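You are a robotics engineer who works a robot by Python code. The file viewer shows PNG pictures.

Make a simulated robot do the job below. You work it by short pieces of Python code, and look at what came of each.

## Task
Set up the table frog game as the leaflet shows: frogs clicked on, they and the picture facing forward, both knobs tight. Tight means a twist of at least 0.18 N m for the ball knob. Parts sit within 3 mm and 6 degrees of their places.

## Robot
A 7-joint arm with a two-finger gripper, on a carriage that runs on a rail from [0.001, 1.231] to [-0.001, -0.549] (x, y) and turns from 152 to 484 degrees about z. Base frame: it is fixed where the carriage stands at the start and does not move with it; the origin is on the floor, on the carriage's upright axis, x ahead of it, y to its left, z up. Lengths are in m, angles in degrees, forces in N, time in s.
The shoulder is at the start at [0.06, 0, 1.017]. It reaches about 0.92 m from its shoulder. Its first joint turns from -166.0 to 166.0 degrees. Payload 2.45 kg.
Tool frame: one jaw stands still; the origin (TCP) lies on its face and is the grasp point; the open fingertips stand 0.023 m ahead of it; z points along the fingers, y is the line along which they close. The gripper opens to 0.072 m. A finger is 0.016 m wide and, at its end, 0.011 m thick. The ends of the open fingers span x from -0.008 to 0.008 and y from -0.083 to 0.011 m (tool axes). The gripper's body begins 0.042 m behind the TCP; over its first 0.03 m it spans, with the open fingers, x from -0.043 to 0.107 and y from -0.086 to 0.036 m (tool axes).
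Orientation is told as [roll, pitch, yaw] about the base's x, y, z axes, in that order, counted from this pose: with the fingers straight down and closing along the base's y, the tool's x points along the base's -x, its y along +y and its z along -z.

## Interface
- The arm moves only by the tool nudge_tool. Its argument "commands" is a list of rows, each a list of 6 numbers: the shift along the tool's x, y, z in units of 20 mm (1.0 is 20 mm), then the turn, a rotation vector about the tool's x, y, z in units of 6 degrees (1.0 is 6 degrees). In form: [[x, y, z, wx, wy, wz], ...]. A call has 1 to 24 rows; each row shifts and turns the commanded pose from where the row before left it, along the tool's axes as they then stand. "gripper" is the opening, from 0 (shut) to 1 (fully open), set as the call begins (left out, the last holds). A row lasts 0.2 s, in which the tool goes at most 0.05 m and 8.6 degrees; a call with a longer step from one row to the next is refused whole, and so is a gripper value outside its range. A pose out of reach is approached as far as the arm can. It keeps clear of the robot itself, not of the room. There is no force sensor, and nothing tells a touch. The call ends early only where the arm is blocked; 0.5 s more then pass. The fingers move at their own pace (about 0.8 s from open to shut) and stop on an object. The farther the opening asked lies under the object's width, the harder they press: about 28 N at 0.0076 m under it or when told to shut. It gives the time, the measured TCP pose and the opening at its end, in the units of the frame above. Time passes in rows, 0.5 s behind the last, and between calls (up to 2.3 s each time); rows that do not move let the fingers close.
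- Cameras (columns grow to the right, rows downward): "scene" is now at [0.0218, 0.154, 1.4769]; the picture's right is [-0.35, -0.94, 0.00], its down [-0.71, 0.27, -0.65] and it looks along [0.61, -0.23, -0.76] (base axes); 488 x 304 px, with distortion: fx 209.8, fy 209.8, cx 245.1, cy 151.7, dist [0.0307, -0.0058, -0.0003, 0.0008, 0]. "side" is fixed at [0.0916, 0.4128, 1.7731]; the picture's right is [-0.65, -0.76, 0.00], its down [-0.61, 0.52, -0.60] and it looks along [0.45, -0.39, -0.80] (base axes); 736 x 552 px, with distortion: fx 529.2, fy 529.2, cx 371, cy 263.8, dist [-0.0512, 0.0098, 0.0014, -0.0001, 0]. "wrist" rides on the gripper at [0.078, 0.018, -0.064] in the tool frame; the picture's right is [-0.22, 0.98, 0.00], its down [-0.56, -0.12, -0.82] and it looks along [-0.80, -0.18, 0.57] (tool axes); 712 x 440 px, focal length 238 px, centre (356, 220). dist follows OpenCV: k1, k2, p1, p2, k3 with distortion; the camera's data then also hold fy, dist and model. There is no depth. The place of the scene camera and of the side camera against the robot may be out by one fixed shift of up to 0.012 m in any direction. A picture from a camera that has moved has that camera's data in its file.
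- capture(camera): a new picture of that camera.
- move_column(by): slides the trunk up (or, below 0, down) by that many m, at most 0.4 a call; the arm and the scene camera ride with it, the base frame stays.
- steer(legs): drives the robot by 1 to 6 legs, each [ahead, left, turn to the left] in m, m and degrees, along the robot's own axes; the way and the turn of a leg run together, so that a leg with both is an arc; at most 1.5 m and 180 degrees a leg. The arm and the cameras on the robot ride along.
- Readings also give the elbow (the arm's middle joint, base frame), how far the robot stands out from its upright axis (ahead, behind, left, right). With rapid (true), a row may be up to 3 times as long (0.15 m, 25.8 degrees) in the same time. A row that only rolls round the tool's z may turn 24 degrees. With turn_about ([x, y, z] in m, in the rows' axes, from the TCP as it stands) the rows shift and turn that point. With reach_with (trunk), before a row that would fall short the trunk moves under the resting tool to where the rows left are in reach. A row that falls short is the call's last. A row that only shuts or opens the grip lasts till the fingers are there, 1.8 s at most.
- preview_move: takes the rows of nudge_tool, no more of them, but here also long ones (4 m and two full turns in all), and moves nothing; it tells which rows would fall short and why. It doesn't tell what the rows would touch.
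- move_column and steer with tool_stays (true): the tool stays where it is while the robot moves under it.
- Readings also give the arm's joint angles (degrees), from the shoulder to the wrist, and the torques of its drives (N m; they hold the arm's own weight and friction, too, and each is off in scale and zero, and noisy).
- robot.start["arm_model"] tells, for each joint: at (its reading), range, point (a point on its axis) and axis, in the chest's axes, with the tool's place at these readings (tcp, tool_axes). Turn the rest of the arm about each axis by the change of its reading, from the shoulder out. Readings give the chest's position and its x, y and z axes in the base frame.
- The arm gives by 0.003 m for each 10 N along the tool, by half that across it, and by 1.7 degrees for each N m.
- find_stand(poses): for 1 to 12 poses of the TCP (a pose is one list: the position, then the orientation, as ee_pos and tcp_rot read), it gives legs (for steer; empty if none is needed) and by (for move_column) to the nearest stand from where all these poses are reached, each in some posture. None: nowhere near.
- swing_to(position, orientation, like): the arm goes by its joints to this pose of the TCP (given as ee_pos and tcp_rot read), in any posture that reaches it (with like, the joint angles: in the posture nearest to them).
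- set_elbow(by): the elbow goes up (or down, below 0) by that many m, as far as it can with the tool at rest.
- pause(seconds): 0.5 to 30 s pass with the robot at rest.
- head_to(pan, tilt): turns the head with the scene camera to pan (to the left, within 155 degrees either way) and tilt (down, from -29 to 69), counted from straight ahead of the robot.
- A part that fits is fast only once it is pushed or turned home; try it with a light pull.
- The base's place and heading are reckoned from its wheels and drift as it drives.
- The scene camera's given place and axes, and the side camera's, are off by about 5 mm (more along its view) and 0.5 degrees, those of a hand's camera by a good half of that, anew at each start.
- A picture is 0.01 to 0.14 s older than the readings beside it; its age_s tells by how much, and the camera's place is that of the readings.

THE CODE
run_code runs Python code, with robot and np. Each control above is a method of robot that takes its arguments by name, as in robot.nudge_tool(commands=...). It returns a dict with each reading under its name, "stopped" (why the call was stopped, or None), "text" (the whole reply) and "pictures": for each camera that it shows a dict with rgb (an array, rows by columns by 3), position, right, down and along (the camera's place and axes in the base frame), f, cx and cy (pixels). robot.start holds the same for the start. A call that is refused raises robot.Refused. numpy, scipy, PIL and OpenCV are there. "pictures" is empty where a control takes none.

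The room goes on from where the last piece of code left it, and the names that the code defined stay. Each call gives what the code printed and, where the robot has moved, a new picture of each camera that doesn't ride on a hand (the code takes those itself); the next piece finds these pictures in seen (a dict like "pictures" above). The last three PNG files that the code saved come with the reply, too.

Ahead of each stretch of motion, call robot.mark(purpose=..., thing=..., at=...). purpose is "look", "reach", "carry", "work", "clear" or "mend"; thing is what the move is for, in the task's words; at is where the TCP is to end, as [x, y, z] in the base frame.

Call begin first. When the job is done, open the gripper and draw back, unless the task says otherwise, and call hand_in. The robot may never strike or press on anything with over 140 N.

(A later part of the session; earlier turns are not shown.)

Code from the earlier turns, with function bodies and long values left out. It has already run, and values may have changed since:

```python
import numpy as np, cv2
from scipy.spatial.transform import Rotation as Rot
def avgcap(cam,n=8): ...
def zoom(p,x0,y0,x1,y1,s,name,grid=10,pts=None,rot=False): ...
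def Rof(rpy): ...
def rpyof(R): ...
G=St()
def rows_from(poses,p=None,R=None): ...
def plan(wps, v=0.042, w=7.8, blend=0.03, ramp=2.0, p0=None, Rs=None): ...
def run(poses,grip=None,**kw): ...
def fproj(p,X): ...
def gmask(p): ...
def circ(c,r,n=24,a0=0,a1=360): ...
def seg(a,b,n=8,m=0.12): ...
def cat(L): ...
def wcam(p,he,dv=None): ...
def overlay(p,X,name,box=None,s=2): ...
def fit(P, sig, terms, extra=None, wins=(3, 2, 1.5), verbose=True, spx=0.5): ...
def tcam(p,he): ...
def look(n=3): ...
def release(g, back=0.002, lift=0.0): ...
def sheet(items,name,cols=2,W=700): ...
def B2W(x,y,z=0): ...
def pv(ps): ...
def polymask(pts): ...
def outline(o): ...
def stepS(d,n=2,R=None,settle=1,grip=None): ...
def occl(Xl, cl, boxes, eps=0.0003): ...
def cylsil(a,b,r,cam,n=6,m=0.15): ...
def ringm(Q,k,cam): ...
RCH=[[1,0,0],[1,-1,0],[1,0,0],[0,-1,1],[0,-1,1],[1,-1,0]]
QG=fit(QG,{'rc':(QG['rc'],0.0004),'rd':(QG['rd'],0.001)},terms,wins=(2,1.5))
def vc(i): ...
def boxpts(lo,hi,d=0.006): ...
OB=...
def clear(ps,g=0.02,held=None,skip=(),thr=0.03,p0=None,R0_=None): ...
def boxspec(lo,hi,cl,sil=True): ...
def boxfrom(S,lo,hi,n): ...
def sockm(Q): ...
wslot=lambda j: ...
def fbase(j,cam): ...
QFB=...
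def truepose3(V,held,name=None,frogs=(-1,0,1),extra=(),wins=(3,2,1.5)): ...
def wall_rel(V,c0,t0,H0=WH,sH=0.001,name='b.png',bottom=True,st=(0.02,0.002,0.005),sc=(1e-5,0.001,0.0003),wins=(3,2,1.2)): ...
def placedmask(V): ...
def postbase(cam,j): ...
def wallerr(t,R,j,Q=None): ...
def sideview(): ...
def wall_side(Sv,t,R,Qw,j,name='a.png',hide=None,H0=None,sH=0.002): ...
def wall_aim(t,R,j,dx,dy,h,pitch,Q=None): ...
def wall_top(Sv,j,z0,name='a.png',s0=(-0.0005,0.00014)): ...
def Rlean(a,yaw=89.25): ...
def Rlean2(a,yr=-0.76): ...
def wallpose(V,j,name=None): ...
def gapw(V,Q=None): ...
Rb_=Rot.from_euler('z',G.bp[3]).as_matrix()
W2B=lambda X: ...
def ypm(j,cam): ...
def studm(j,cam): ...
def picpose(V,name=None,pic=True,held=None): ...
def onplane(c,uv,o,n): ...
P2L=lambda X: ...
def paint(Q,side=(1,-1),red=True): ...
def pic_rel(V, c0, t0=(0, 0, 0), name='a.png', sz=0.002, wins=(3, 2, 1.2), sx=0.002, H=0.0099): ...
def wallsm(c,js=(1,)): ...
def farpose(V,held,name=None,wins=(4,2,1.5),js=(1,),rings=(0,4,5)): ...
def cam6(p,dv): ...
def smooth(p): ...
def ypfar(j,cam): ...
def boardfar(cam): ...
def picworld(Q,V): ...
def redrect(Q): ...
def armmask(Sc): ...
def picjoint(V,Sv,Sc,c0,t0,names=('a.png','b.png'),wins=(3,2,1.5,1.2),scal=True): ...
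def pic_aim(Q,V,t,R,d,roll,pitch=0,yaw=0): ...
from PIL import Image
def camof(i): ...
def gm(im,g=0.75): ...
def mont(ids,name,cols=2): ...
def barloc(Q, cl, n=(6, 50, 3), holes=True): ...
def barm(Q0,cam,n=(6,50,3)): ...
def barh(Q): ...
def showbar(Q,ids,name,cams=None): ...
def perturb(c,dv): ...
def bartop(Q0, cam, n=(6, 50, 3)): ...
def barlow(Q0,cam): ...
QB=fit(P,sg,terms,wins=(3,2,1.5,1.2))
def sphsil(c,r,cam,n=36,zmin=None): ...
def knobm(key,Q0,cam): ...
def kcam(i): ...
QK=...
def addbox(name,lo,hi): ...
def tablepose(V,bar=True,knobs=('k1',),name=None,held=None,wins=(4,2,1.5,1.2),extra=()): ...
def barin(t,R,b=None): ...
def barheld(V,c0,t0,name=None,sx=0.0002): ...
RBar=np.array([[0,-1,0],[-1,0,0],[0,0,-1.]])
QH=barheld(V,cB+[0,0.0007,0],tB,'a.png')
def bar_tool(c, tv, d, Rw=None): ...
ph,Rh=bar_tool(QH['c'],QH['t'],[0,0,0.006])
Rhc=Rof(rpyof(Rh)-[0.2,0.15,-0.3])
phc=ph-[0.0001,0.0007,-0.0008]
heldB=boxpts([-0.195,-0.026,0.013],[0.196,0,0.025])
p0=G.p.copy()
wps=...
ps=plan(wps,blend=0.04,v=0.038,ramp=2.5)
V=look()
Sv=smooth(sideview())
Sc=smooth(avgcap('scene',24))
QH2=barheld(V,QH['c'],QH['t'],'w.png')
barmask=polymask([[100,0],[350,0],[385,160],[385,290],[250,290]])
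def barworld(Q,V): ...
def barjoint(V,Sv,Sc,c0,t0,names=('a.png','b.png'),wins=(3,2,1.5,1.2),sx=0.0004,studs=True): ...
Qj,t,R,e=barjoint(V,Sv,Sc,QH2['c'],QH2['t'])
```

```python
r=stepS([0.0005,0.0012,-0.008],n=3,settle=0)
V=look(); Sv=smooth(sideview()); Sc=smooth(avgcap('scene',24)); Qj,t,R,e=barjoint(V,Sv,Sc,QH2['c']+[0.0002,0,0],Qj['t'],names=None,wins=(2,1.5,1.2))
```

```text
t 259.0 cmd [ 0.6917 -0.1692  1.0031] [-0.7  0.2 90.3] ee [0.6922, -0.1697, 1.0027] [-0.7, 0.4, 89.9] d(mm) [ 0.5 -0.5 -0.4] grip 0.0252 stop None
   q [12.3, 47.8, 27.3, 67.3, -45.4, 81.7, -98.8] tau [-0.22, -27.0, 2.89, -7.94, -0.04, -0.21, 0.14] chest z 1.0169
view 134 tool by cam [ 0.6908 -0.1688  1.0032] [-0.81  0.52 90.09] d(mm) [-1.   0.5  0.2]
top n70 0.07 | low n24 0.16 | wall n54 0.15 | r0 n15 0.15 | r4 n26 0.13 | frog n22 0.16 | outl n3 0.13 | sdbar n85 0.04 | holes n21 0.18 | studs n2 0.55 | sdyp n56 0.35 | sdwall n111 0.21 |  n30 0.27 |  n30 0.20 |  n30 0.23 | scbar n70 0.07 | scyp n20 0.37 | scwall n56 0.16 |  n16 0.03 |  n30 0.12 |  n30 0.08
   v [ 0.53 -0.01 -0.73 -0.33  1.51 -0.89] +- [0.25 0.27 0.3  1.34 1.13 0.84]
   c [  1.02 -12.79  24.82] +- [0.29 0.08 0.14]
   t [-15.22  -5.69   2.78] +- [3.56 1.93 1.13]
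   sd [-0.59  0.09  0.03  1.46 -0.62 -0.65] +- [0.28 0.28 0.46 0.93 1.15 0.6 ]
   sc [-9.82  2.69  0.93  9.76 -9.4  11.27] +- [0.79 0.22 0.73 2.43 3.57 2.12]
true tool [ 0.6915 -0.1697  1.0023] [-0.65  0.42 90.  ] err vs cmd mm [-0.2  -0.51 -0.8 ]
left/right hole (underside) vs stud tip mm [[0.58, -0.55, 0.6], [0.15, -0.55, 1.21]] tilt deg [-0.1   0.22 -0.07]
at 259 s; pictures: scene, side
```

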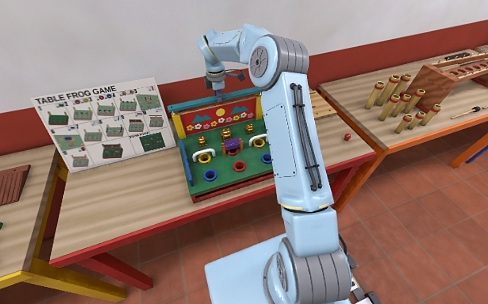

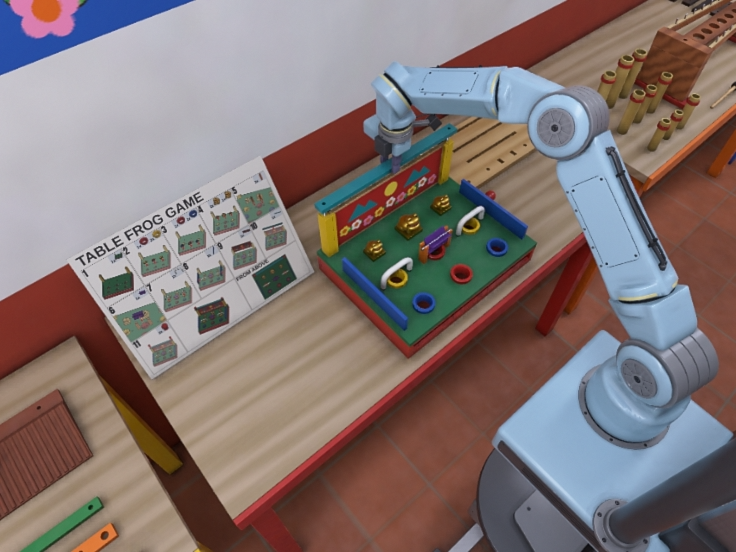

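```python
p0=G.p.copy()
r=run([(p0+np.array(d)*1e-3,G.R.copy()) for d in [(-0.15,0.35,-0.8),(-0.2,0.4,-2.6),(-0.2,0.4,-4.8)]])
V=look(); Sv=smooth(sideview()); Sc=smooth(avgcap('scene',24)); Qj,t,R,e=barjoint(V,Sv,Sc,QH2['c']+[0.0002,0,0],Qj['t'],names=None,wins=(2,1.5,1.2),studs=False)
```

```text
t 260.0 cmd [ 0.6915 -0.1688  0.9983] [-0.7  0.2 90.3] ee [0.6925, -0.1677, 0.9983] [-0.8, 0.5, 90.0] d(mm) [1.  1.1 0. ] grip 0.0252 stop None
   q [12.2, 48.1, 27.3, 67.7, -45.3, 80.9, -98.3] tau [-0.45, -27.31, 2.68, -7.55, 0.01, -0.23, 0.11] chest z 1.0169
view 135 tool by cam [ 0.6901 -0.1676  0.9988] [-0.84  0.49 90.18] d(mm) [-1.4  1.2  0.5]
top n69 0.08 | low n24 0.15 | wall n54 0.29 | r0 n14 0.12 | r4 n27 0.17 | frog n24 0.18 | outl n3 0.16 | sdbar n86 0.17 | holes n21 0.21 | sdyp n56 0.33 | sdwall n111 0.21 |  n30 0.28 |  n30 0.17 |  n30 0.24 | scbar n69 0.08 | scyp n20 0.26 | scwall n56 0.15 |  n16 0.06 |  n30 0.12 |  n30 0.08
   v [ 0.4  -0.08 -0.99 -0.03  0.45 -2.12] +- [0.25 0.27 0.3  1.36 1.13 0.85]
   c [  1.19 -12.75  24.76] +- [0.29 0.08 0.14]
   t [-13.11  -7.24   1.53] +- [3.6  1.97 1.15]
   sd [-0.57  0.17  0.12  1.51  0.13 -0.8 ] +- [0.28 0.28 0.47 0.95 1.17 0.6 ]
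   sc [ -9.37   2.68   0.27  11.76 -10.34  12.11] +- [0.82 0.2  0.75 2.43 3.69 2.01]
true tool [ 0.6912 -0.1686  0.9975] [-0.76  0.44 90.  ] err vs cmd mm [-0.33  0.26 -0.8 ]
left/right hole (underside) vs stud tip mm [[0.0, 0.44, -3.87], [0.08, 0.44, -3.74]] tilt deg [-0.02 -0.01  0.01]
at 260 s; pictures: scene, side
```

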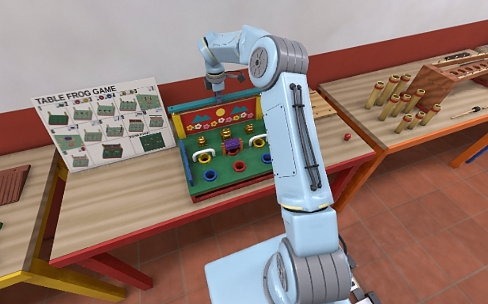

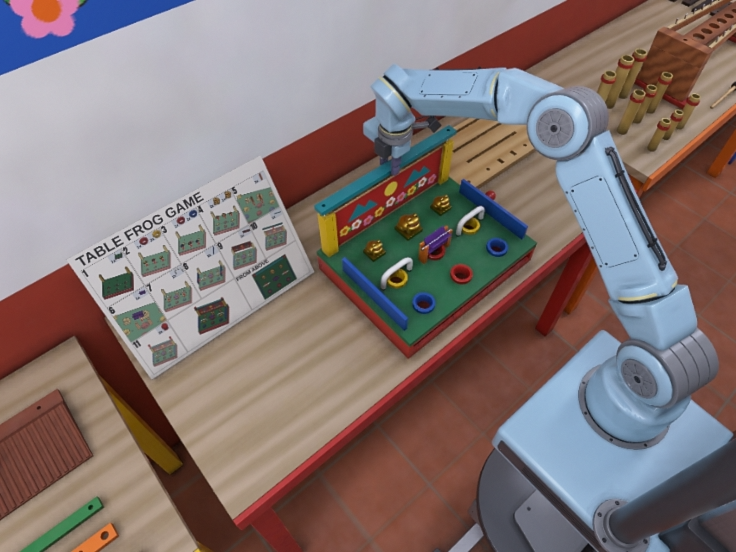

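```python
p0=G.p.copy()
r=run([(p0+np.array(d)*1e-3,G.R.copy()) for d in [(0,-0.1,-3),(0,-0.2,-8),(0,-0.3,-13),(0,-0.3,-16.5),(0,-0.3,-18.8)]])
V=look(); Sv=smooth(sideview()); Sc=smooth(avgcap('scene',24)); Qj,t,R,e=barjoint(V,Sv,Sc,QH2['c']+[0.0002,0,0],Qj['t'],names=None,wins=(2,1.5,1.2),studs=False)
zoom(gm(Sv['rgb']),300,100,480,270,7,'a.png');
```

```text
t 261.3 cmd [ 0.6915 -0.1691  0.9795] [-0.7  0.2 90.3] ee [0.693, -0.1693, 0.9803] [-0.7, 0.3, 90.0] d(mm) [ 1.5 -0.2  0.8] grip 0.0252 stop None
   q [12.5, 49.0, 27.2, 69.1, -44.8, 78.2, -96.9] tau [-0.88, -26.39, 2.44, -7.56, -0.17, -0.24, 0.12] chest z 1.017
view 136 tool by cam [ 0.6894 -0.1683  0.9803] [-0.79  0.41 90.05] d(mm) [-2.1  0.8  0.8]
top n71 0.08 | low n23 0.14 | wall n55 0.24 | r0 n14 0.12 | r4 n24 0.12 | frog n24 0.19 | outl n3 0.17 | sdbar n86 0.09 | holes n22 0.60 | sdyp n51 0.28 | sdwall n111 0.22 |  n30 0.27 |  n30 0.19 |  n30 0.23 | scbar n74 0.13 | scyp n22 0.49 | scwall n56 0.14 |  n16 0.12 |  n30 0.16 |  n30 0.10
   v [ 0.52 -0.05 -0.18  1.84 -0.36 -2.28] +- [0.24 0.26 0.29 1.35 1.12 0.87]
   c [  1.17 -12.71  24.71] +- [0.29 0.08 0.14]
   t [-12.51  -8.58   0.68] +- [3.65 2.   1.16]
   sd [-0.53  0.13 -0.1   1.58  0.46 -0.55] +- [0.28 0.28 0.47 0.94 1.16 0.61]
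   sc [-9.82  2.13  1.01  9.15 -8.85  7.63] +- [0.84 0.23 0.8  2.59 3.3  2.25]
true tool [ 0.6913 -0.1695  0.9799] [-0.75  0.22 89.94] err vs cmd mm [-0.27 -0.33  0.39]
left/right hole (underside) vs stud tip mm [[0.06, -0.36, -20.52], [0.06, -0.35, -22.24]] tilt deg [ 0.27 -0.03 -0.  ]
at 261 s; pictures: scene, side, a.png
```

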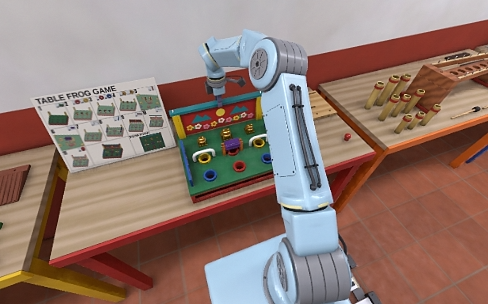

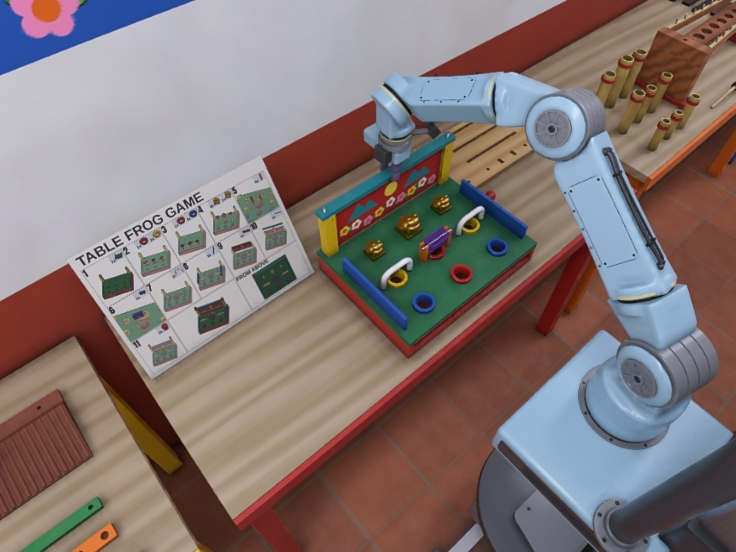

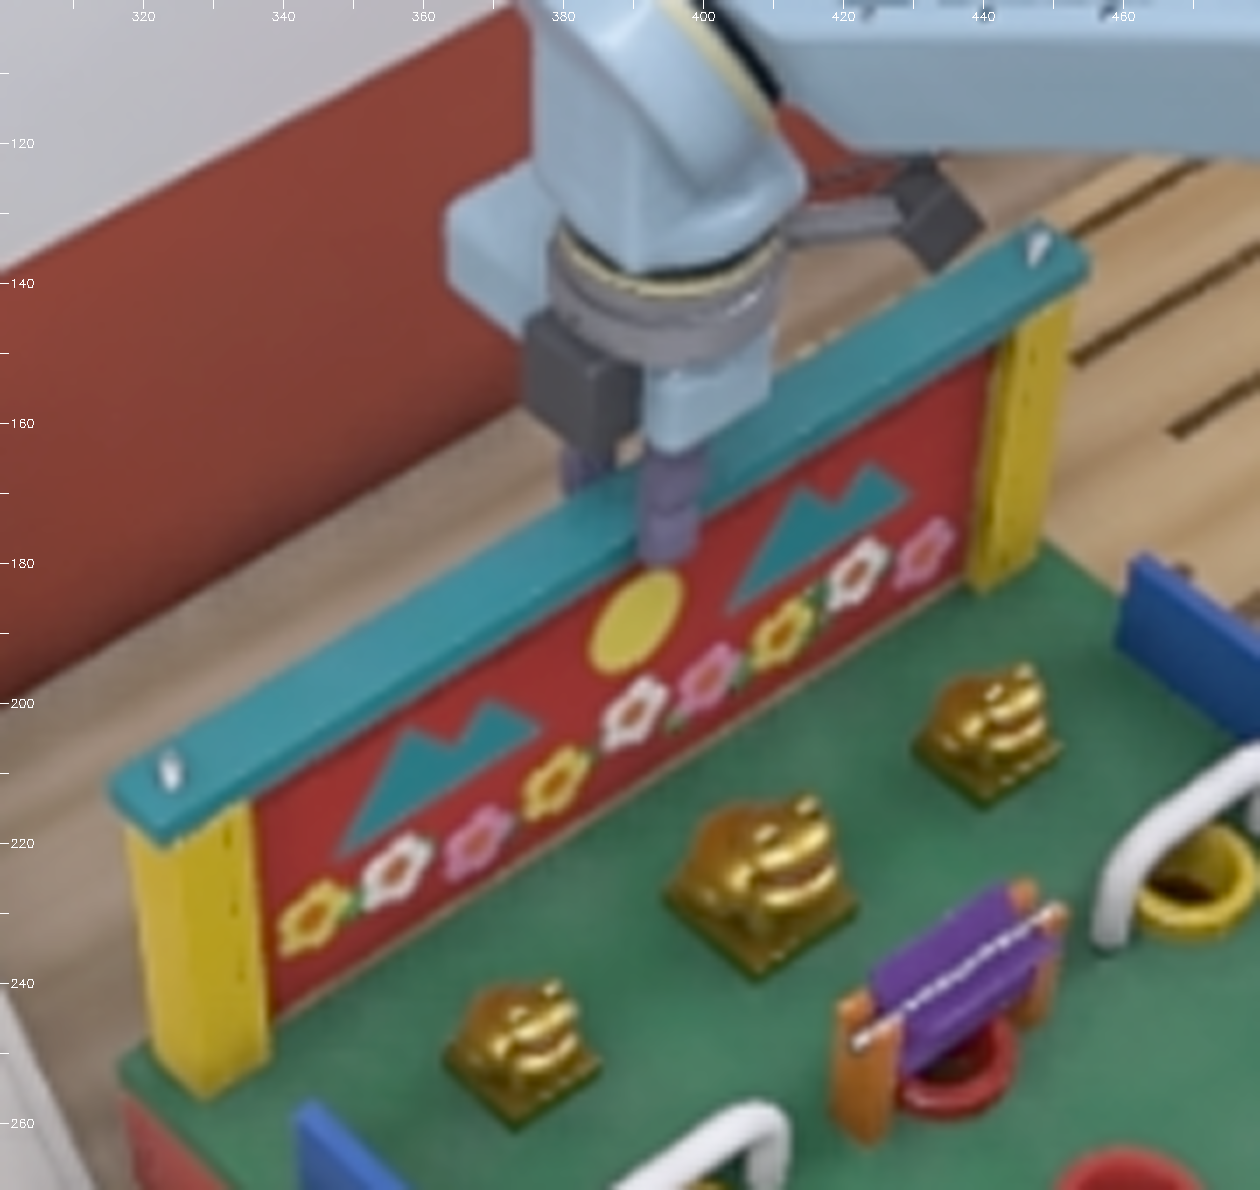

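```python
Sv0=sideview()
im=gm(Sv0['rgb'],0.9)
src=np.float32([[67,258],[261,157],[315,273],[155,378]]); dst=np.float32([[0,0],[1500,0],[1500,1100],[0,1100]])
Image.fromarray(cv2.warpPerspective(im,cv2.getPerspectiveTransform(src,dst),(1500,1100),flags=cv2.INTER_CUBIC)).save('a.png')
am=robot.start['arm_model']; print(am)
print(G.r['text'])
Xl=np.array([[0.76,0.25,0.88]])
for i in range(len(G.views)):
    c=camof(i); uv=fproj(c,Xl)[0]; d=(Xl[0]-c['position'])@np.array(c['along'])
    if 0<uv[0]<712 and 0<uv[1]<280 and 0.02<d<0.5: print(i,uv.round(),round(d,2),end='; ')
```

```text
{'at': [43.37, 4.89, -7.97, 123.88, -15.23, 59.97, -67.94], 'range': [[-164.0, 164.0], [-84.0, 118.0], [-147.0, 147.0], [2.0, 147.0], [-164.0, 164.0], [-164.0, 164.0], [-172.0, 172.0]], 'point': [[0.06, 0.0, -0.1684], [0.06, 0.0, 0.0], [0.0675, -0.0071, 0.1213], [0.109, -0.0535, 0.4012], [0.1742, -0.1357, 0.3662], [0.2804, -0.2709, 0.2283], [0.2804, -0.2709, 0.1583]], 'axis': [[0.0, 0.0, -1.0], [0.6867, 0.727, 0.0], [0.062, -0.0585, 0.9964], [0.7805, 0.6251, -0.0118], [0.4819, -0.6136, -0.6255], [0.8026, 0.3251, -0.5002], [0.0, 0.0, -1.0]], 'slides': [False, False, False, False, False, False, False], 'tcp': [0.2804, -0.2709, 0.0467], 'tool_axes': [[-1.0, 0.0001, 0.0], [0.0001, 1.0, 0.0], [0.0, 0.0, -1.0]]}
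clock: 261.3
ee_pos: [0.693, -0.1693, 0.9803]
tcp_rot: [-0.7, 0.3, 90.0]
grip_width: 0.0252
joint angles: [12.5, 49.0, 27.2, 69.1, -44.8, 78.2, -96.9]
joint torques: [-0.88, -26.39, 2.44, -7.56, -0.17, -0.24, 0.12]
elbow: [0.3855, -0.2332, 1.2569]
joints allow a turn about the tool's z of: [360.0, -80.0]
trunk travel left (down, up): [-0.5, 0.09]
robot x, y, heading: [-0.002, -0.1789, -0.4]
stands out: [0.77, 0.228, 1.62, 0.581]
chest position: [-0.0005, -0.1786, 1.017]
chest axes: [[1.0, -0.0052, 0.0], [0.0052, 1.0, 0.0], [0.0, 0.0, 1.0]]
head pan, tilt: [-20.5, 49.6]
1 [566. 279.] 0.4; 106 [606. 262.] 0.31; 107 [684. 260.] 0.31;
at 261 s; pictures: a.png
```

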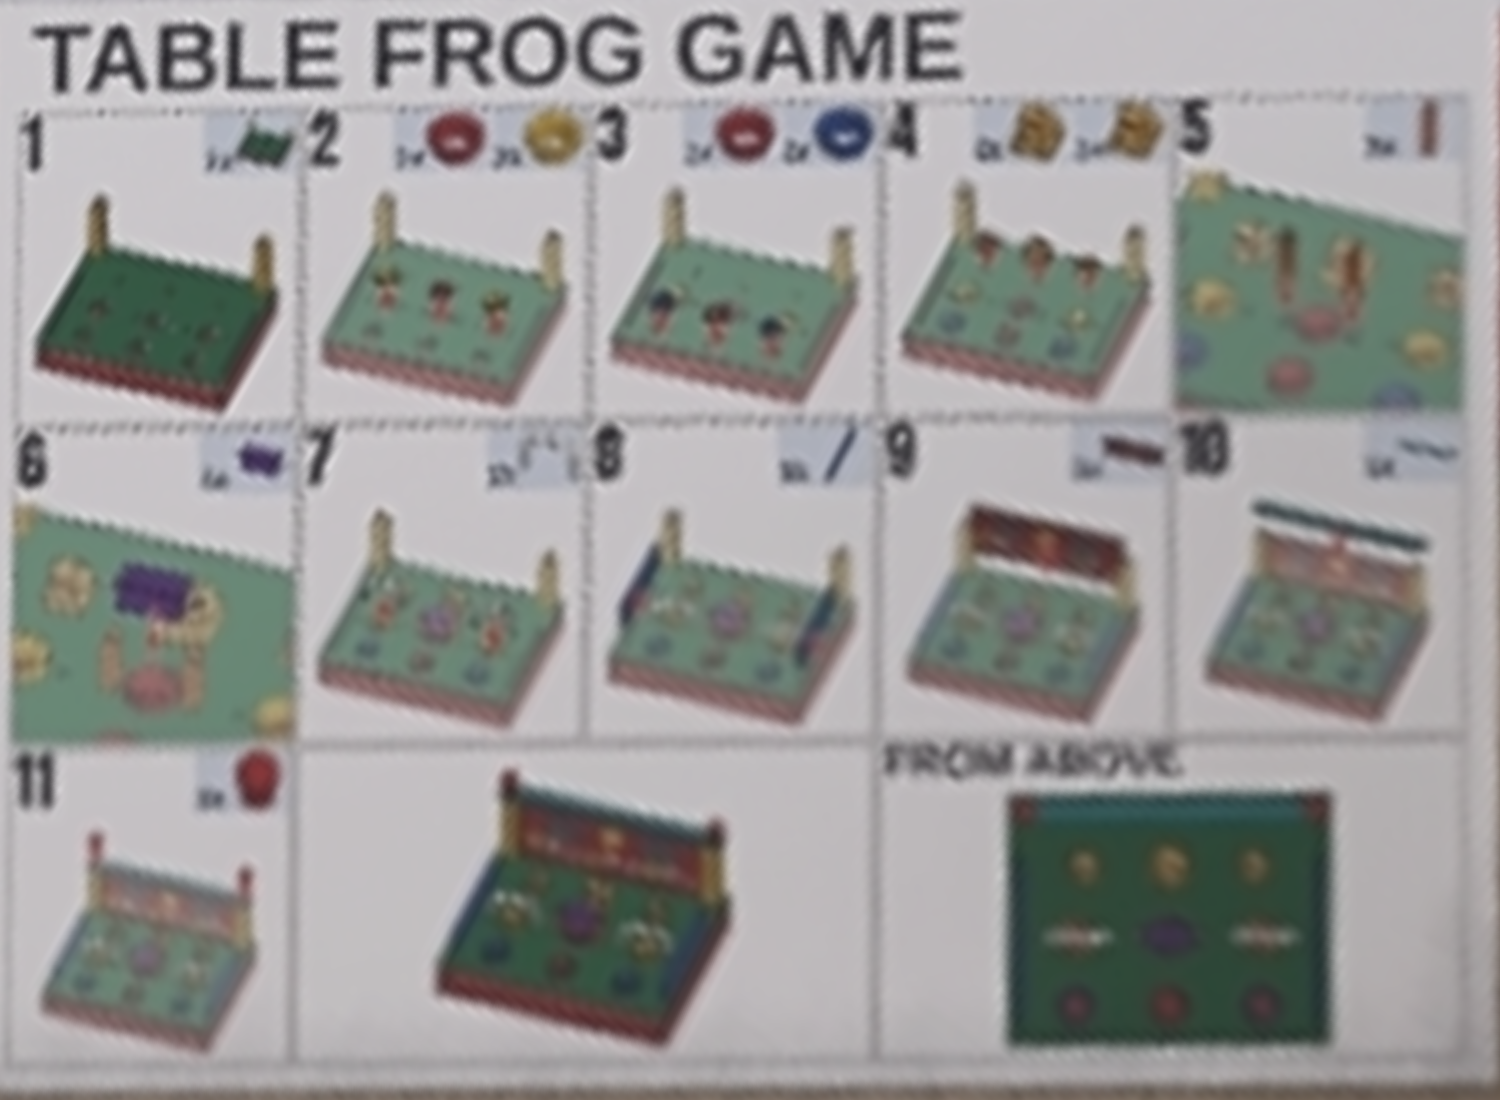

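```python
addbox('topbar',B2W(0.142,-0.1955,0.125),B2W(0.168,0.1955,0.137))
RK0=Rof([0,0,90])
def knob_tcp(base,R,gap=0.0012,zeq=0.010): return base+[0,0,0.0203]-R@np.array([0,-(0.014+gap),zeq])
pk=knob_tcp(QK['k1'],RK0); print(pk)
errg=np.array([-0.0018,-0.0005,0.0008]); RKc=Rof([0,-0.15,90.35])
q=G.p+G.R@np.array([0,0.002,-0.001])
hov=pk-errg+[0,0,0.036]
wps=[(q+[0,0,0.03],G.R),(np.array([0.62,-0.29,1.005]),RKc),(np.array([0.596,-0.437,0.95]),RKc),(hov,RKc)]
ps=plan(wps,p0=q,blend=0.04); print(len(ps)); clear(ps,0.04,p0=q,thr=0.03); pv([(q,G.R)]+ps)
clear([(pk,RK0)],0.04,p0=hov,R0_=RK0)
def studW(j): return B2W(0.1548,j*0.1801,0.1465)
for j in(-1,1):
    for y0 in (130,145,160,175):
        Rs=Rof([0,0,y0]); ts=knob_tcp(studW(j),Rs,0)
        pp=[(G.p+[0,0,0.05],G.R),(ts+[0,0,0.01],Rs)]
        txt=robot.preview_move(commands=rows_from(pp))['text']; print(j,y0,txt[:200])
zoom(gm(G.views[63]['rgb']),610,235,690,305,14,'a.png');
```

```text
[ 0.59558819 -0.44203453  0.79091601]
13
clear: fingers-topbar 1mm@0, fingers-knob1 7mm@12, fingers-picture 11mm@0, body-topbar 20mm@10, fingers-rack 25mm@12, body-ypR 25mm@10, fingers-ypR 28mm@6, body-studR 30mm@8
every row is in reach
clear: fingers-knob1 0mm@0, fingers-rack 7mm@0, body-topbar 22mm@0, body-ypR 28mm@0, body-wallR 28mm@0, body-board 28mm@0
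-1 130 every row is in reach
-1 145 every row is in reach
-1 160 would fall short: row 2 (row 2: joint 7 at its end (1 is at the shoulder); short by 0.027 m and 10.0 degrees; another posture of the arm reaches the last pose; with reach_with the robot looks for a pl
-1 175 would fall short: row 2 (row 2: joint 7 at its end (1 is at the shoulder); short by 0.049 m and 21.0 degrees; another posture of the arm reaches the last pose; with reach_with the robot looks for a pl
1 130 every row is in reach
1 145 every row is in reach
1 160 every row is in reach
1 175 every row is in reach
at 261 s; pictures: scene, side, a.png
```

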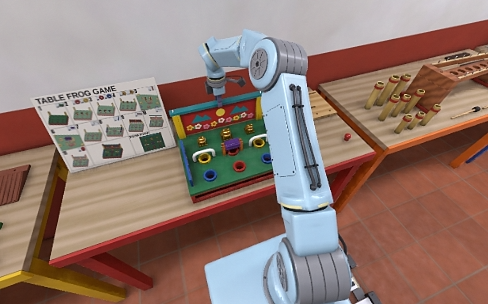

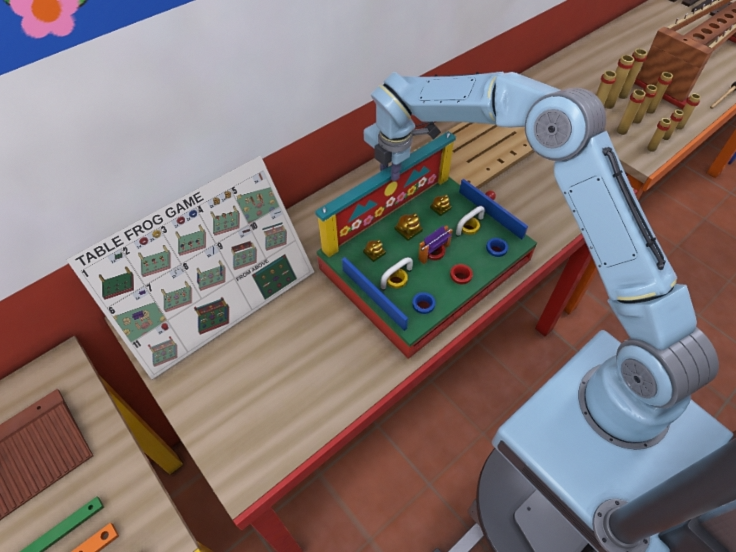

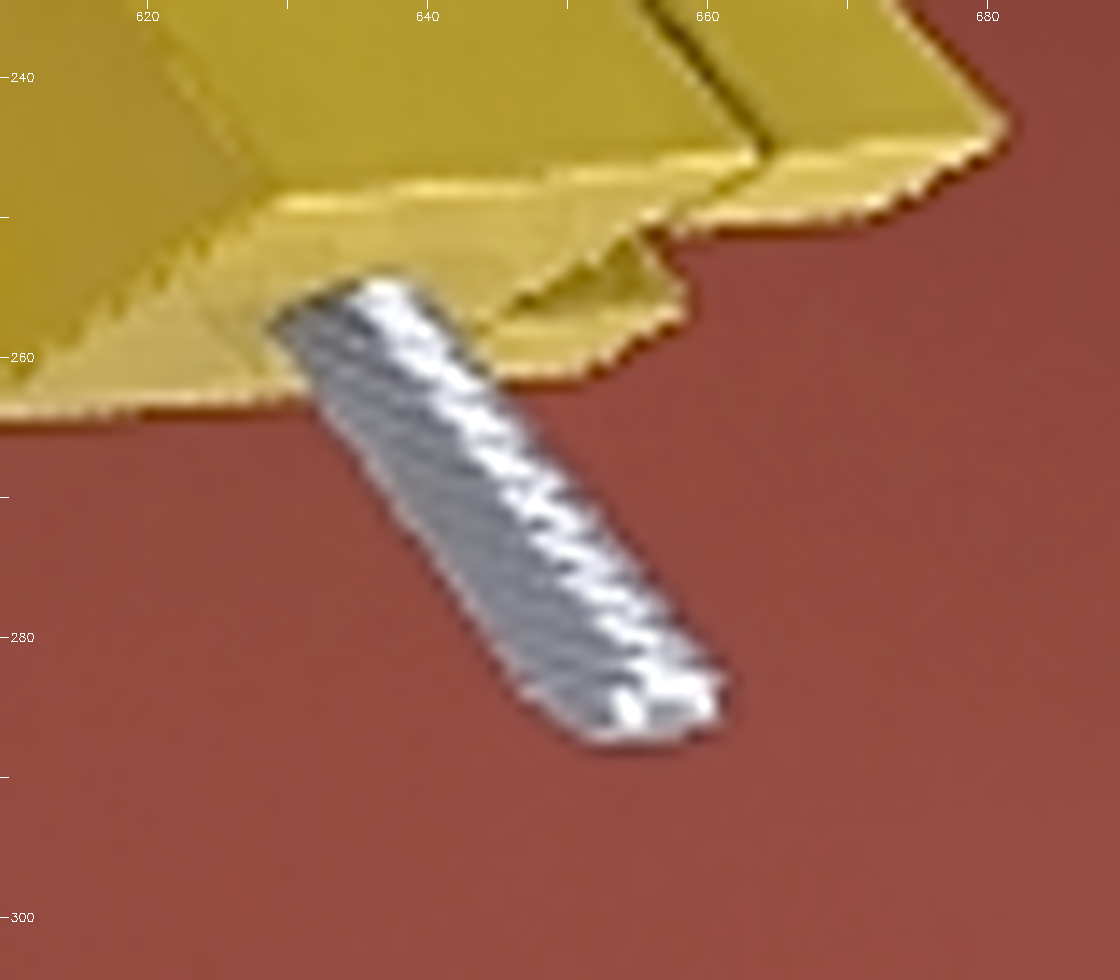

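```python
robot.mark(purpose='clear',thing='teal bar',at=(q+[0,0,0.03]).tolist())
r=release(0.037,back=0.002,lift=0.001)
robot.mark(purpose='reach',thing='ball knob',at=pk.tolist())
wps=[(G.p+[0,0,0.035],G.R),(np.array([0.615,-0.29,1.005]),RKc),(np.array([0.594,-0.440,0.95]),RKc),(hov,RKc)]
ps=plan(wps,blend=0.04); clear(ps,0.037,thr=0.025)
r=run(ps)
V=look(); t,R=tablepose(V,bar=False,name='a.png')
```

```text
t 262.1 cmd [ 0.6895 -0.1691  0.9805] [-0.7  0.2 90.3] ee [0.6891, -0.17, 0.9812] [-0.8, 0.4, 89.9] d(mm) [-0.4 -0.9  0.7] grip 0.0371 stop None
   q [12.7, 48.7, 27.3, 69.9, -44.6, 77.6, -96.6] tau [-0.69, -26.45, 2.84, -7.47, -0.08, -0.06, 0.1] chest z 1.0169
clear: fingers-topbar 1mm@0, fingers-knob1 7mm@13, fingers-picture 11mm@0, body-topbar 22mm@11
t 265.4 cmd [ 0.5974 -0.4415  0.8261] [ 0.  -0.2 90.4] ee [0.5963, -0.4416, 0.8272] [-0.2, 0.1, 90.0] d(mm) [-1.1 -0.1  1.1] grip 0.0371 stop None
   q [39.8, 56.5, 23.8, 84.1, -42.1, 52.7, -109.6] tau [-0.41, -27.26, 3.15, -6.19, -0.03, -0.23, 0.1] chest z 1.0174
view 137 tool by cam [ 0.5941 -0.4396  0.8275] [-0.24 -0.01 90.1 ] d(mm) [-3.3  2.   1.4]
sock n21 0.26 | rack n18 0.21 | k1 n34 0.28
   v [-0.14 -0.53 -0.2  -0.54  1.25 -2.42] +- [0.15 0.23 0.24 1.9  1.96 1.6 ]
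true tool [ 0.5952 -0.4419  0.8268] [-0.1   0.04 89.97] err vs cmd mm [-2.22 -0.35  0.66]
at 265 s; pictures: scene, side, a.png
```

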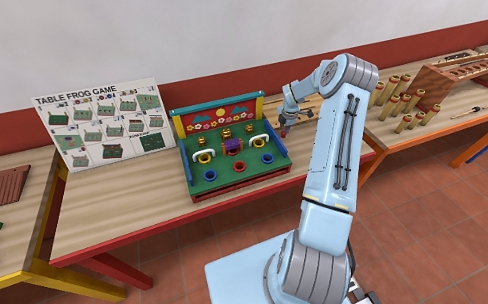

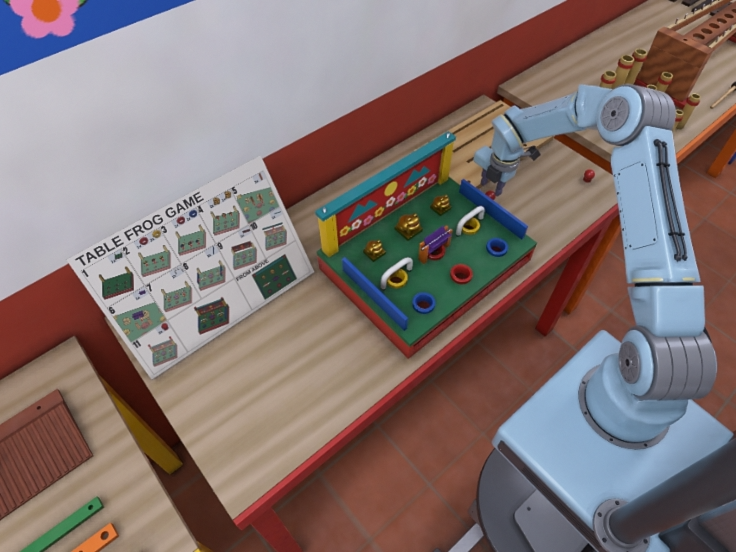

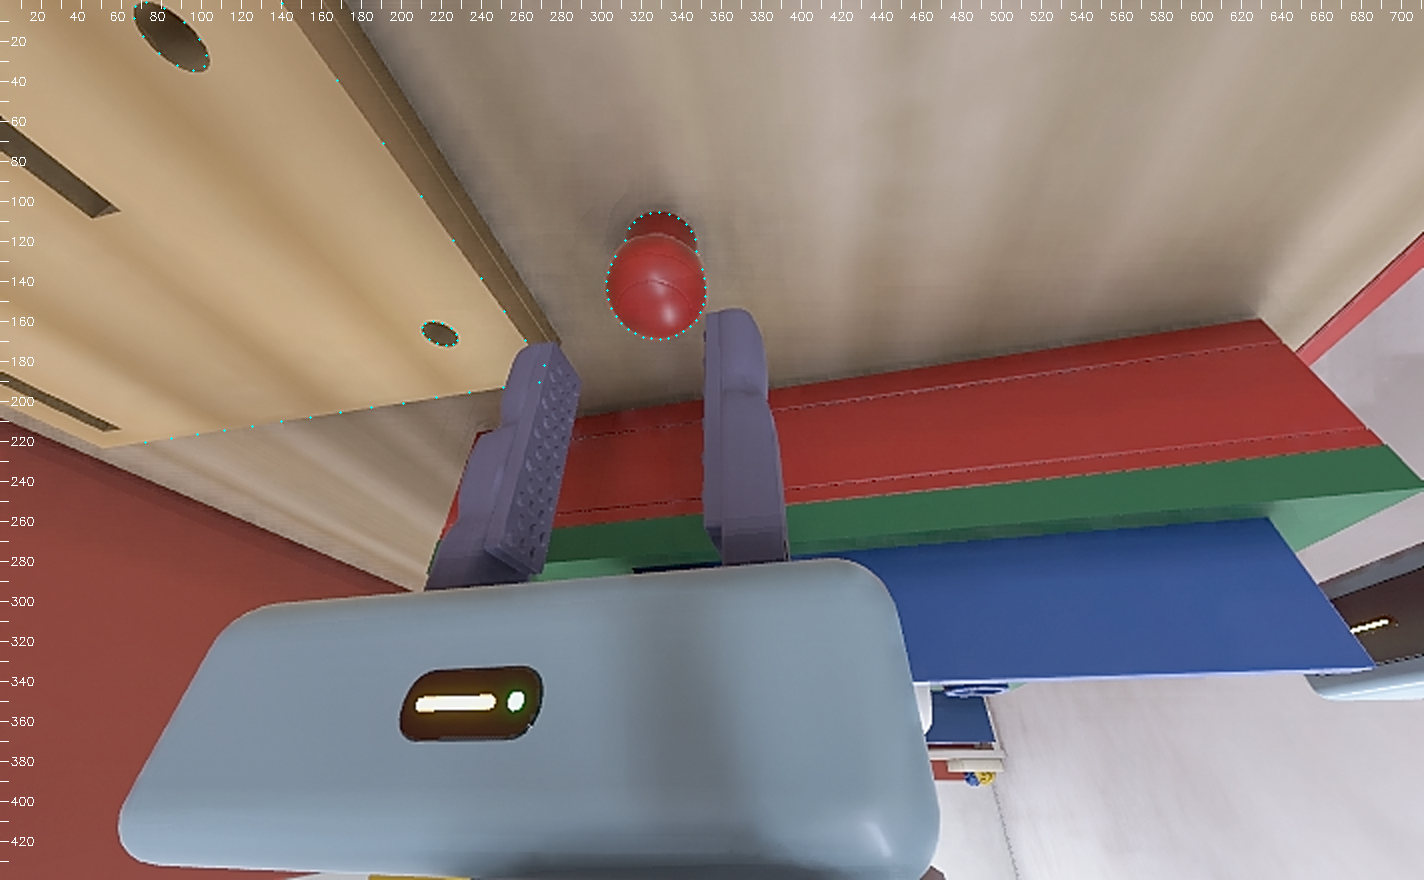

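```python
d=pk-t; print(d)
ps=plan([(G.p+d+[-0.0001,0,0],G.R)],v=0.014,ramp=1.5)
r=run(ps)
V=look(); t,R=tablepose(V,bar=False,name=None)
print('knob base in tool mm',(R.T@(QK['k1']-t)*1e3).round(2))
zoom(gm(V['rgb']),240,110,420,270,7,'a.png',pts=fproj(V['true'],knobm('k1',QK,V['true'])(QK)[0]));
```

```text
[ 0.00041732 -0.0001496  -0.03585685]
t 266.7 cmd [ 0.5977 -0.4417  0.7903] [ 0.  -0.2 90.4] ee [0.5967, -0.4409, 0.7904] [-0.2, 0.1, 90.0] d(mm) [-1.   0.8  0.1] grip 0.0371 stop None
   q [39.0, 60.0, 22.7, 83.5, -42.5, 49.2, -107.7] tau [-0.64, -27.24, 2.58, -5.99, -0.01, -0.19, 0.11] chest z 1.0174
view 138 tool by cam [ 0.5942 -0.4406  0.7915] [-0.28  0.03 90.15] d(mm) [-3.5  1.1  1.3]
sock n19 0.23 | rack n16 0.23 | k1 n25 0.26
   v [-0.1  -1.01  0.42 -0.86  1.93 -1.52] +- [0.14 0.18 0.17 1.66 1.7  1.82]
true tool [ 0.5955 -0.4425  0.7912] [-0.08  0.07 90.04] err vs cmd mm [-2.23 -0.84  0.92]
knob base in tool mm [ -0.52 -15.27  30.59]
at 267 s; pictures: scene, side, a.png
```

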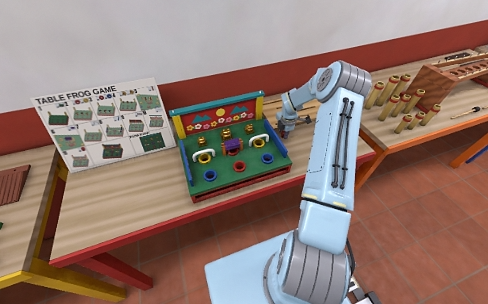

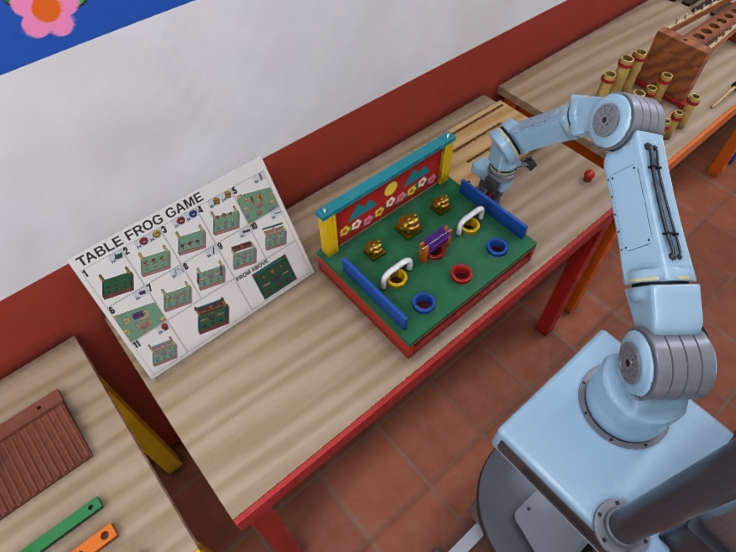

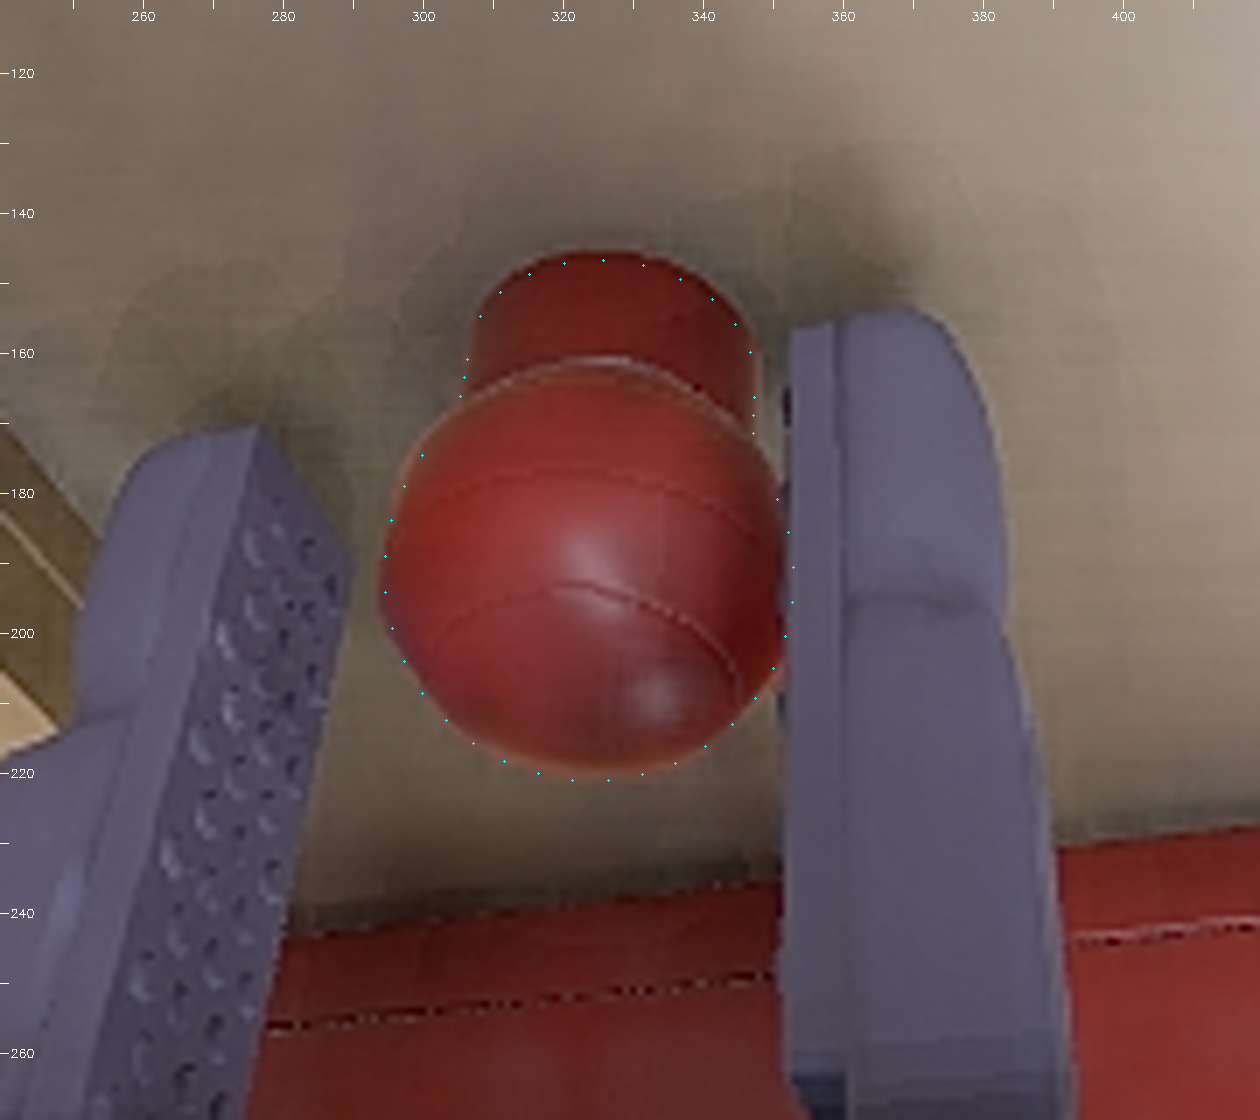

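```python
V0=V
q=G.p+[0.0012,0.0004,0]
r=run([(q,G.R.copy())])
r=run([(q,G.R.copy()),(q,G.R.copy())],0.019)
V=look(); t,R=tablepose(V,bar=False,knobs=(),name=None)
print('knob base in tool mm',(R.T@(QK['k1']-t)*1e3).round(2))
zoom(gm(V['rgb']),240,110,420,270,7,'a.png',pts=fproj(V['true'],knobm('k1',QK,V['true'])(QK)[0]));
```

```text
t 267.2 cmd [ 0.5989 -0.4413  0.7903] [ 0.  -0.2 90.4] ee [0.599, -0.4419, 0.7917] [-0.2, 0.1, 90.0] d(mm) [ 0.1 -0.6  1.4] grip 0.0371 stop None
   q [39.0, 60.1, 22.7, 83.2, -42.5, 49.4, -107.8] tau [-1.03, -26.67, 3.14, -5.99, -0.01, -0.08, 0.04] chest z 1.0174
t 268.4 cmd [ 0.5989 -0.4413  0.7903] [ 0.  -0.2 90.4] ee [0.5982, -0.4416, 0.7911] [-0.3, 0.1, 90.1] d(mm) [-0.7 -0.3  0.8] grip 0.0266 stop None
   q [39.0, 60.1, 22.7, 83.2, -42.5, 49.3, -107.7] tau [-0.7, -26.93, 3.17, -5.53, -0.02, -0.16, 0.08] chest z 1.0174
view 139 tool by cam [ 0.5965 -0.4401  0.7923] [-0.42  0.07 90.13] d(mm) [-2.4  1.1  2.1]
sock n20 0.17 | rack n17 0.19
   v [-0.51 -1.01 -0.3  -0.87  0.7   0.25] +- [0.25 0.18 0.28 1.8  2.08 1.99]
true tool [ 0.5967 -0.4425  0.791 ] [-0.25  0.09 90.17] err vs cmd mm [-2.16 -1.21  0.72]
knob base in tool mm [ -0.46 -13.92  30.42]
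at 268 s; pictures: scene, side, a.png
```

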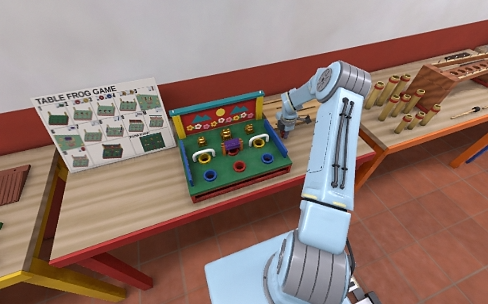

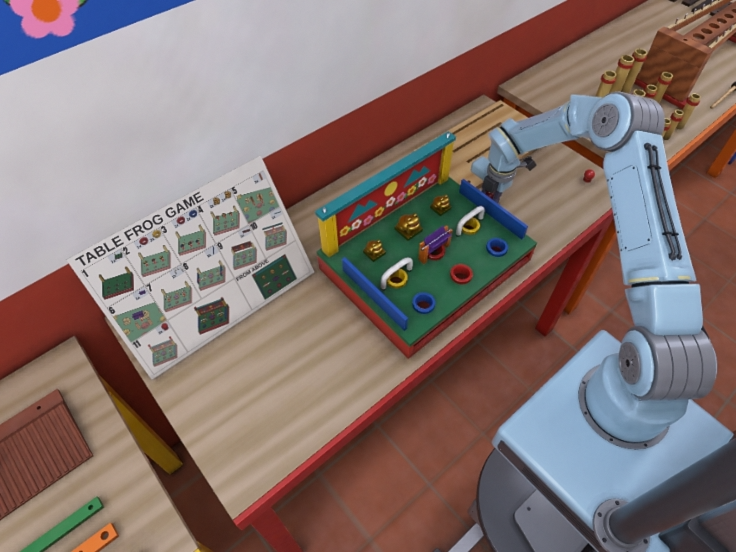

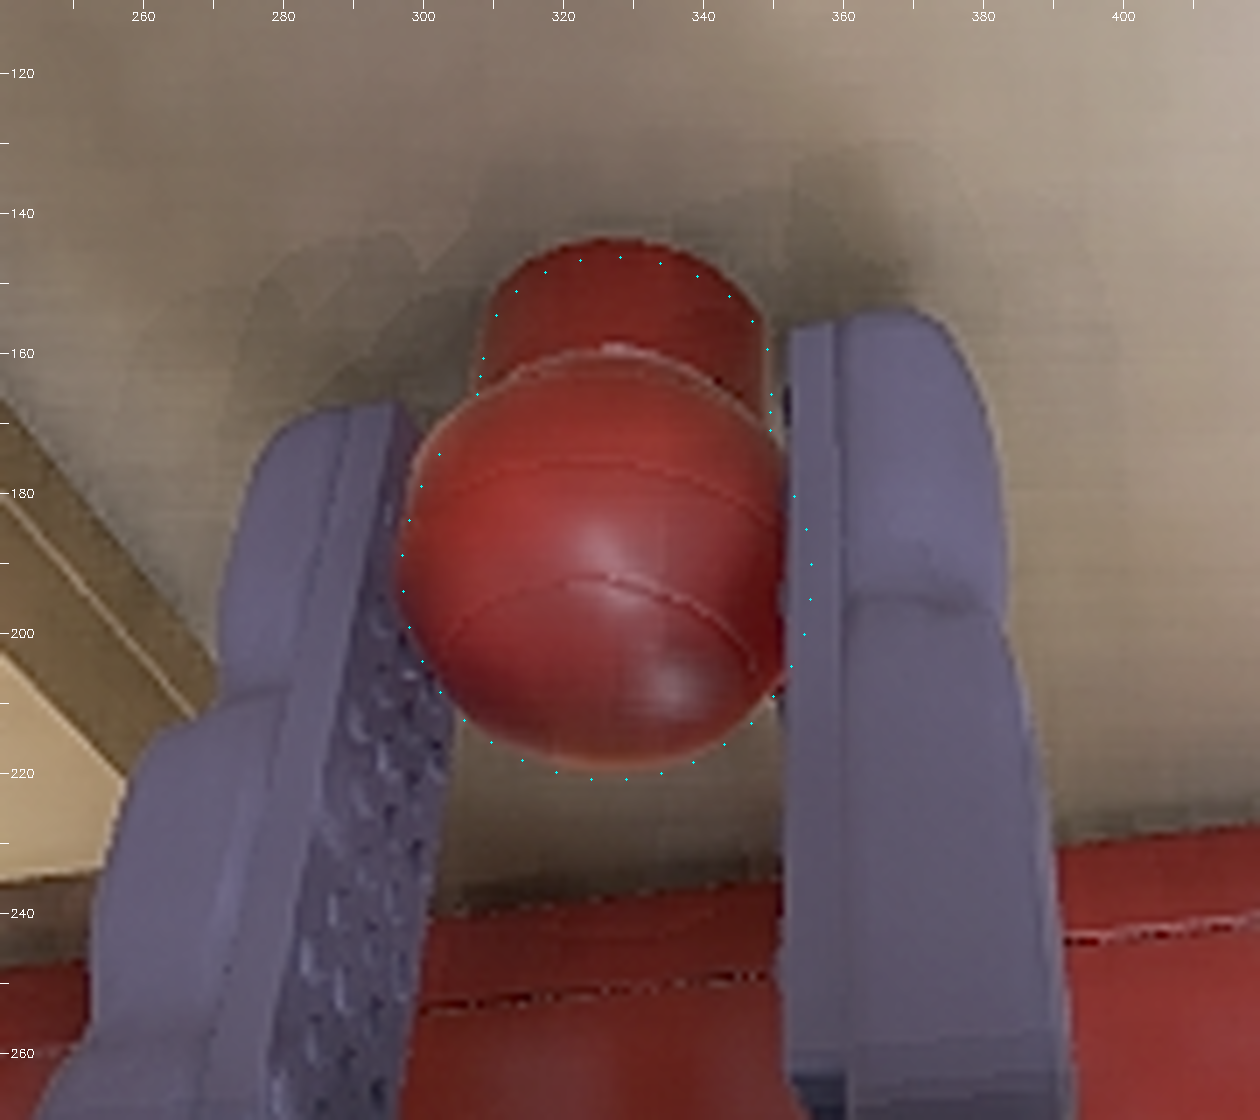

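```python
_a=np.radians(np.arange(0,360,2.0)); UC=np.c_[np.cos(_a),np.sin(_a),0*_a]
def lathe_pts(Q): return [UC*r+[0,0,z] for r,z in zip(Q['kr'],Q['kz'])]
NA=np.radians(np.arange(0,360,7.5)); ND=np.c_[np.cos(NA),np.sin(NA)]
def knobsil(posef,Q0,cam0):
    # posef(Q)->(origin,R); support points of the ball, lines and base arc of the collar
    def full(Q,cam):
        o,Rk=posef(Q); P=np.vstack(lathe_pts(Q))@Rk.T+o; uv=fproj(cam,P); i=(uv@ND.T).argmax(0)
        T=-ND[:,1:2]*np.array(cam['right'])+ND[:,0:1]*np.array(cam['down']); cl=(np.array(cam['position'])-o)@Rk; az=np.degrees(np.arctan2(cl[1],cl[0])); rc=Q['kc'][0]
        B=cat(cylsil([0,0,0],[0,0,0.011],rc,cl,6,0.12)+[circ([0,0,0],rc,20,az-75,az+75)])
        return (P[i],T),(B[0]@Rk.T+o,B[1]@Rk.T)
    A,B=full(Q0,cam0); o,Rk=posef(Q0); rc=Q0['kc'][0]
    hc=cv2.convexHull(np.float32(fproj(cam0,np.vstack([UC*rc*1.08,UC*rc*1.08+[0,0,0.013]])@Rk.T+o))); hb=cv2.convexHull(np.float32(fproj(cam0,np.vstack(lathe_pts(Q0))@Rk.T+o)))
    ka=np.array([cv2.pointPolygonTest(hc,(float(u[0]),float(u[1])),True)<-0.5 for u in fproj(cam0,A[0])]); kb=np.array([cv2.pointPolygonTest(hb,(float(u[0]),float(u[1])),True)<-1.5 for u in fproj(cam0,B[0])])
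    def f(Q,cam):
        A,B=full(Q,cam); return np.vstack([A[0][ka],B[0][kb]]),np.vstack([A[1][ka],B[1][kb]])
    return f
QL={'kr':np.array([11,13.2,14.1,13.2,10.3,5.5])*1e-3,'kz':np.array([12,16,20.5,25,29.5,33])*1e-3,'kc':np.array([0.0108]),'k1':QK['k1'].copy()}
kvs=[63,78,83,98,116,117,130,137,138]; P=dict(QL); sg={'kr':(QL['kr'],0.001),'kz':(QL['kz'],0.001),'kc':(QL['kc'],0.001),'k1':(QL['k1'],[.001,.001,.0002])}
for it in range(2):
    terms=[]
    for i in kvs:
        c0=kcam(i); k='v%d'%i; P.setdefault(k,np.zeros(6)); sg[k]=(0,[.0003]*3+[.001]*3); cf=(lambda c0,k:lambda Q:perturb(c0,Q[k]))(c0,k)
        terms.append((cf,knobsil(lambda Q:(Q['k1'],np.eye(3)),P,c0),dict(mask=gmask(G.views[i]),chan=[1,-1,0],name=str(i))))
    P=fit(P,sg,terms,wins=(2,1.5),spx=0.25,verbose=it==1)
QL=P
sheet([(t_[0](QL),t_[1](QL,t_[0](QL))[0]) for t_ in terms],'a.png',cols=3,W=500)
```

```text
63 n51 0.16 | 78 n58 0.12 | 83 n56 0.08 | 98 n51 0.07 | 116 n49 0.11 | 117 n53 0.11 | 130 n60 0.18 | 137 n50 0.05 | 138 n42 0.17
   kr [11.   13.57 13.77 13.69  9.96  4.84] +- [1.   0.07 0.05 0.04 0.13 0.72]
   kz [12.   17.27 20.51 24.2  30.16 32.68] +- [1.   0.27 0.95 0.13 0.14 0.27]
   kc [10.74] +- [0.03]
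   k1 [ 610.76 -442.46  760.77] +- [0.12 0.15 0.13]
   v63 [ 0.05 -0.37 -0.04 -0.71  0.19 -0.09] +- [0.2  0.19 0.26 0.86 0.87 0.98]
   v78 [ 0.05 -0.33  0.07 -0.16 -0.27 -0.78] +- [0.25 0.22 0.2  0.97 0.85 0.85]
   v83 [-0.25  0.23 -0.3   0.19 -0.01 -0.07] +- [0.15 0.18 0.19 0.96 0.94 0.98]
   v98 [-0.14 -0.16  0.06  0.03  0.13  0.44] +- [0.21 0.25 0.21 0.91 0.94 0.87]
   v116 [-0.14  0.09  0.25 -0.12  0.01 -0.07] +- [0.21 0.21 0.22 0.93 0.94 0.95]
   v117 [-0.14 -0.07  0.04  0.11  0.18  0.41] +- [0.24 0.25 0.24 0.87 0.82 0.82]
   v130 [-0.19 -0.17  0.27  0.24 -0.07  0.17] +- [0.19 0.25 0.2  0.91 0.97 0.91]
   v137 [ 0.17  0.08 -0.19  0.03 -0.22  0.01] +- [0.14 0.16 0.18 0.97 0.96 1.  ]
   v138 [ 0.58  0.73 -0.51  0.25 -0.24  0.12] +- [0.13 0.16 0.15 0.99 0.98 1.  ]
at 268 s; pictures: a.png
```

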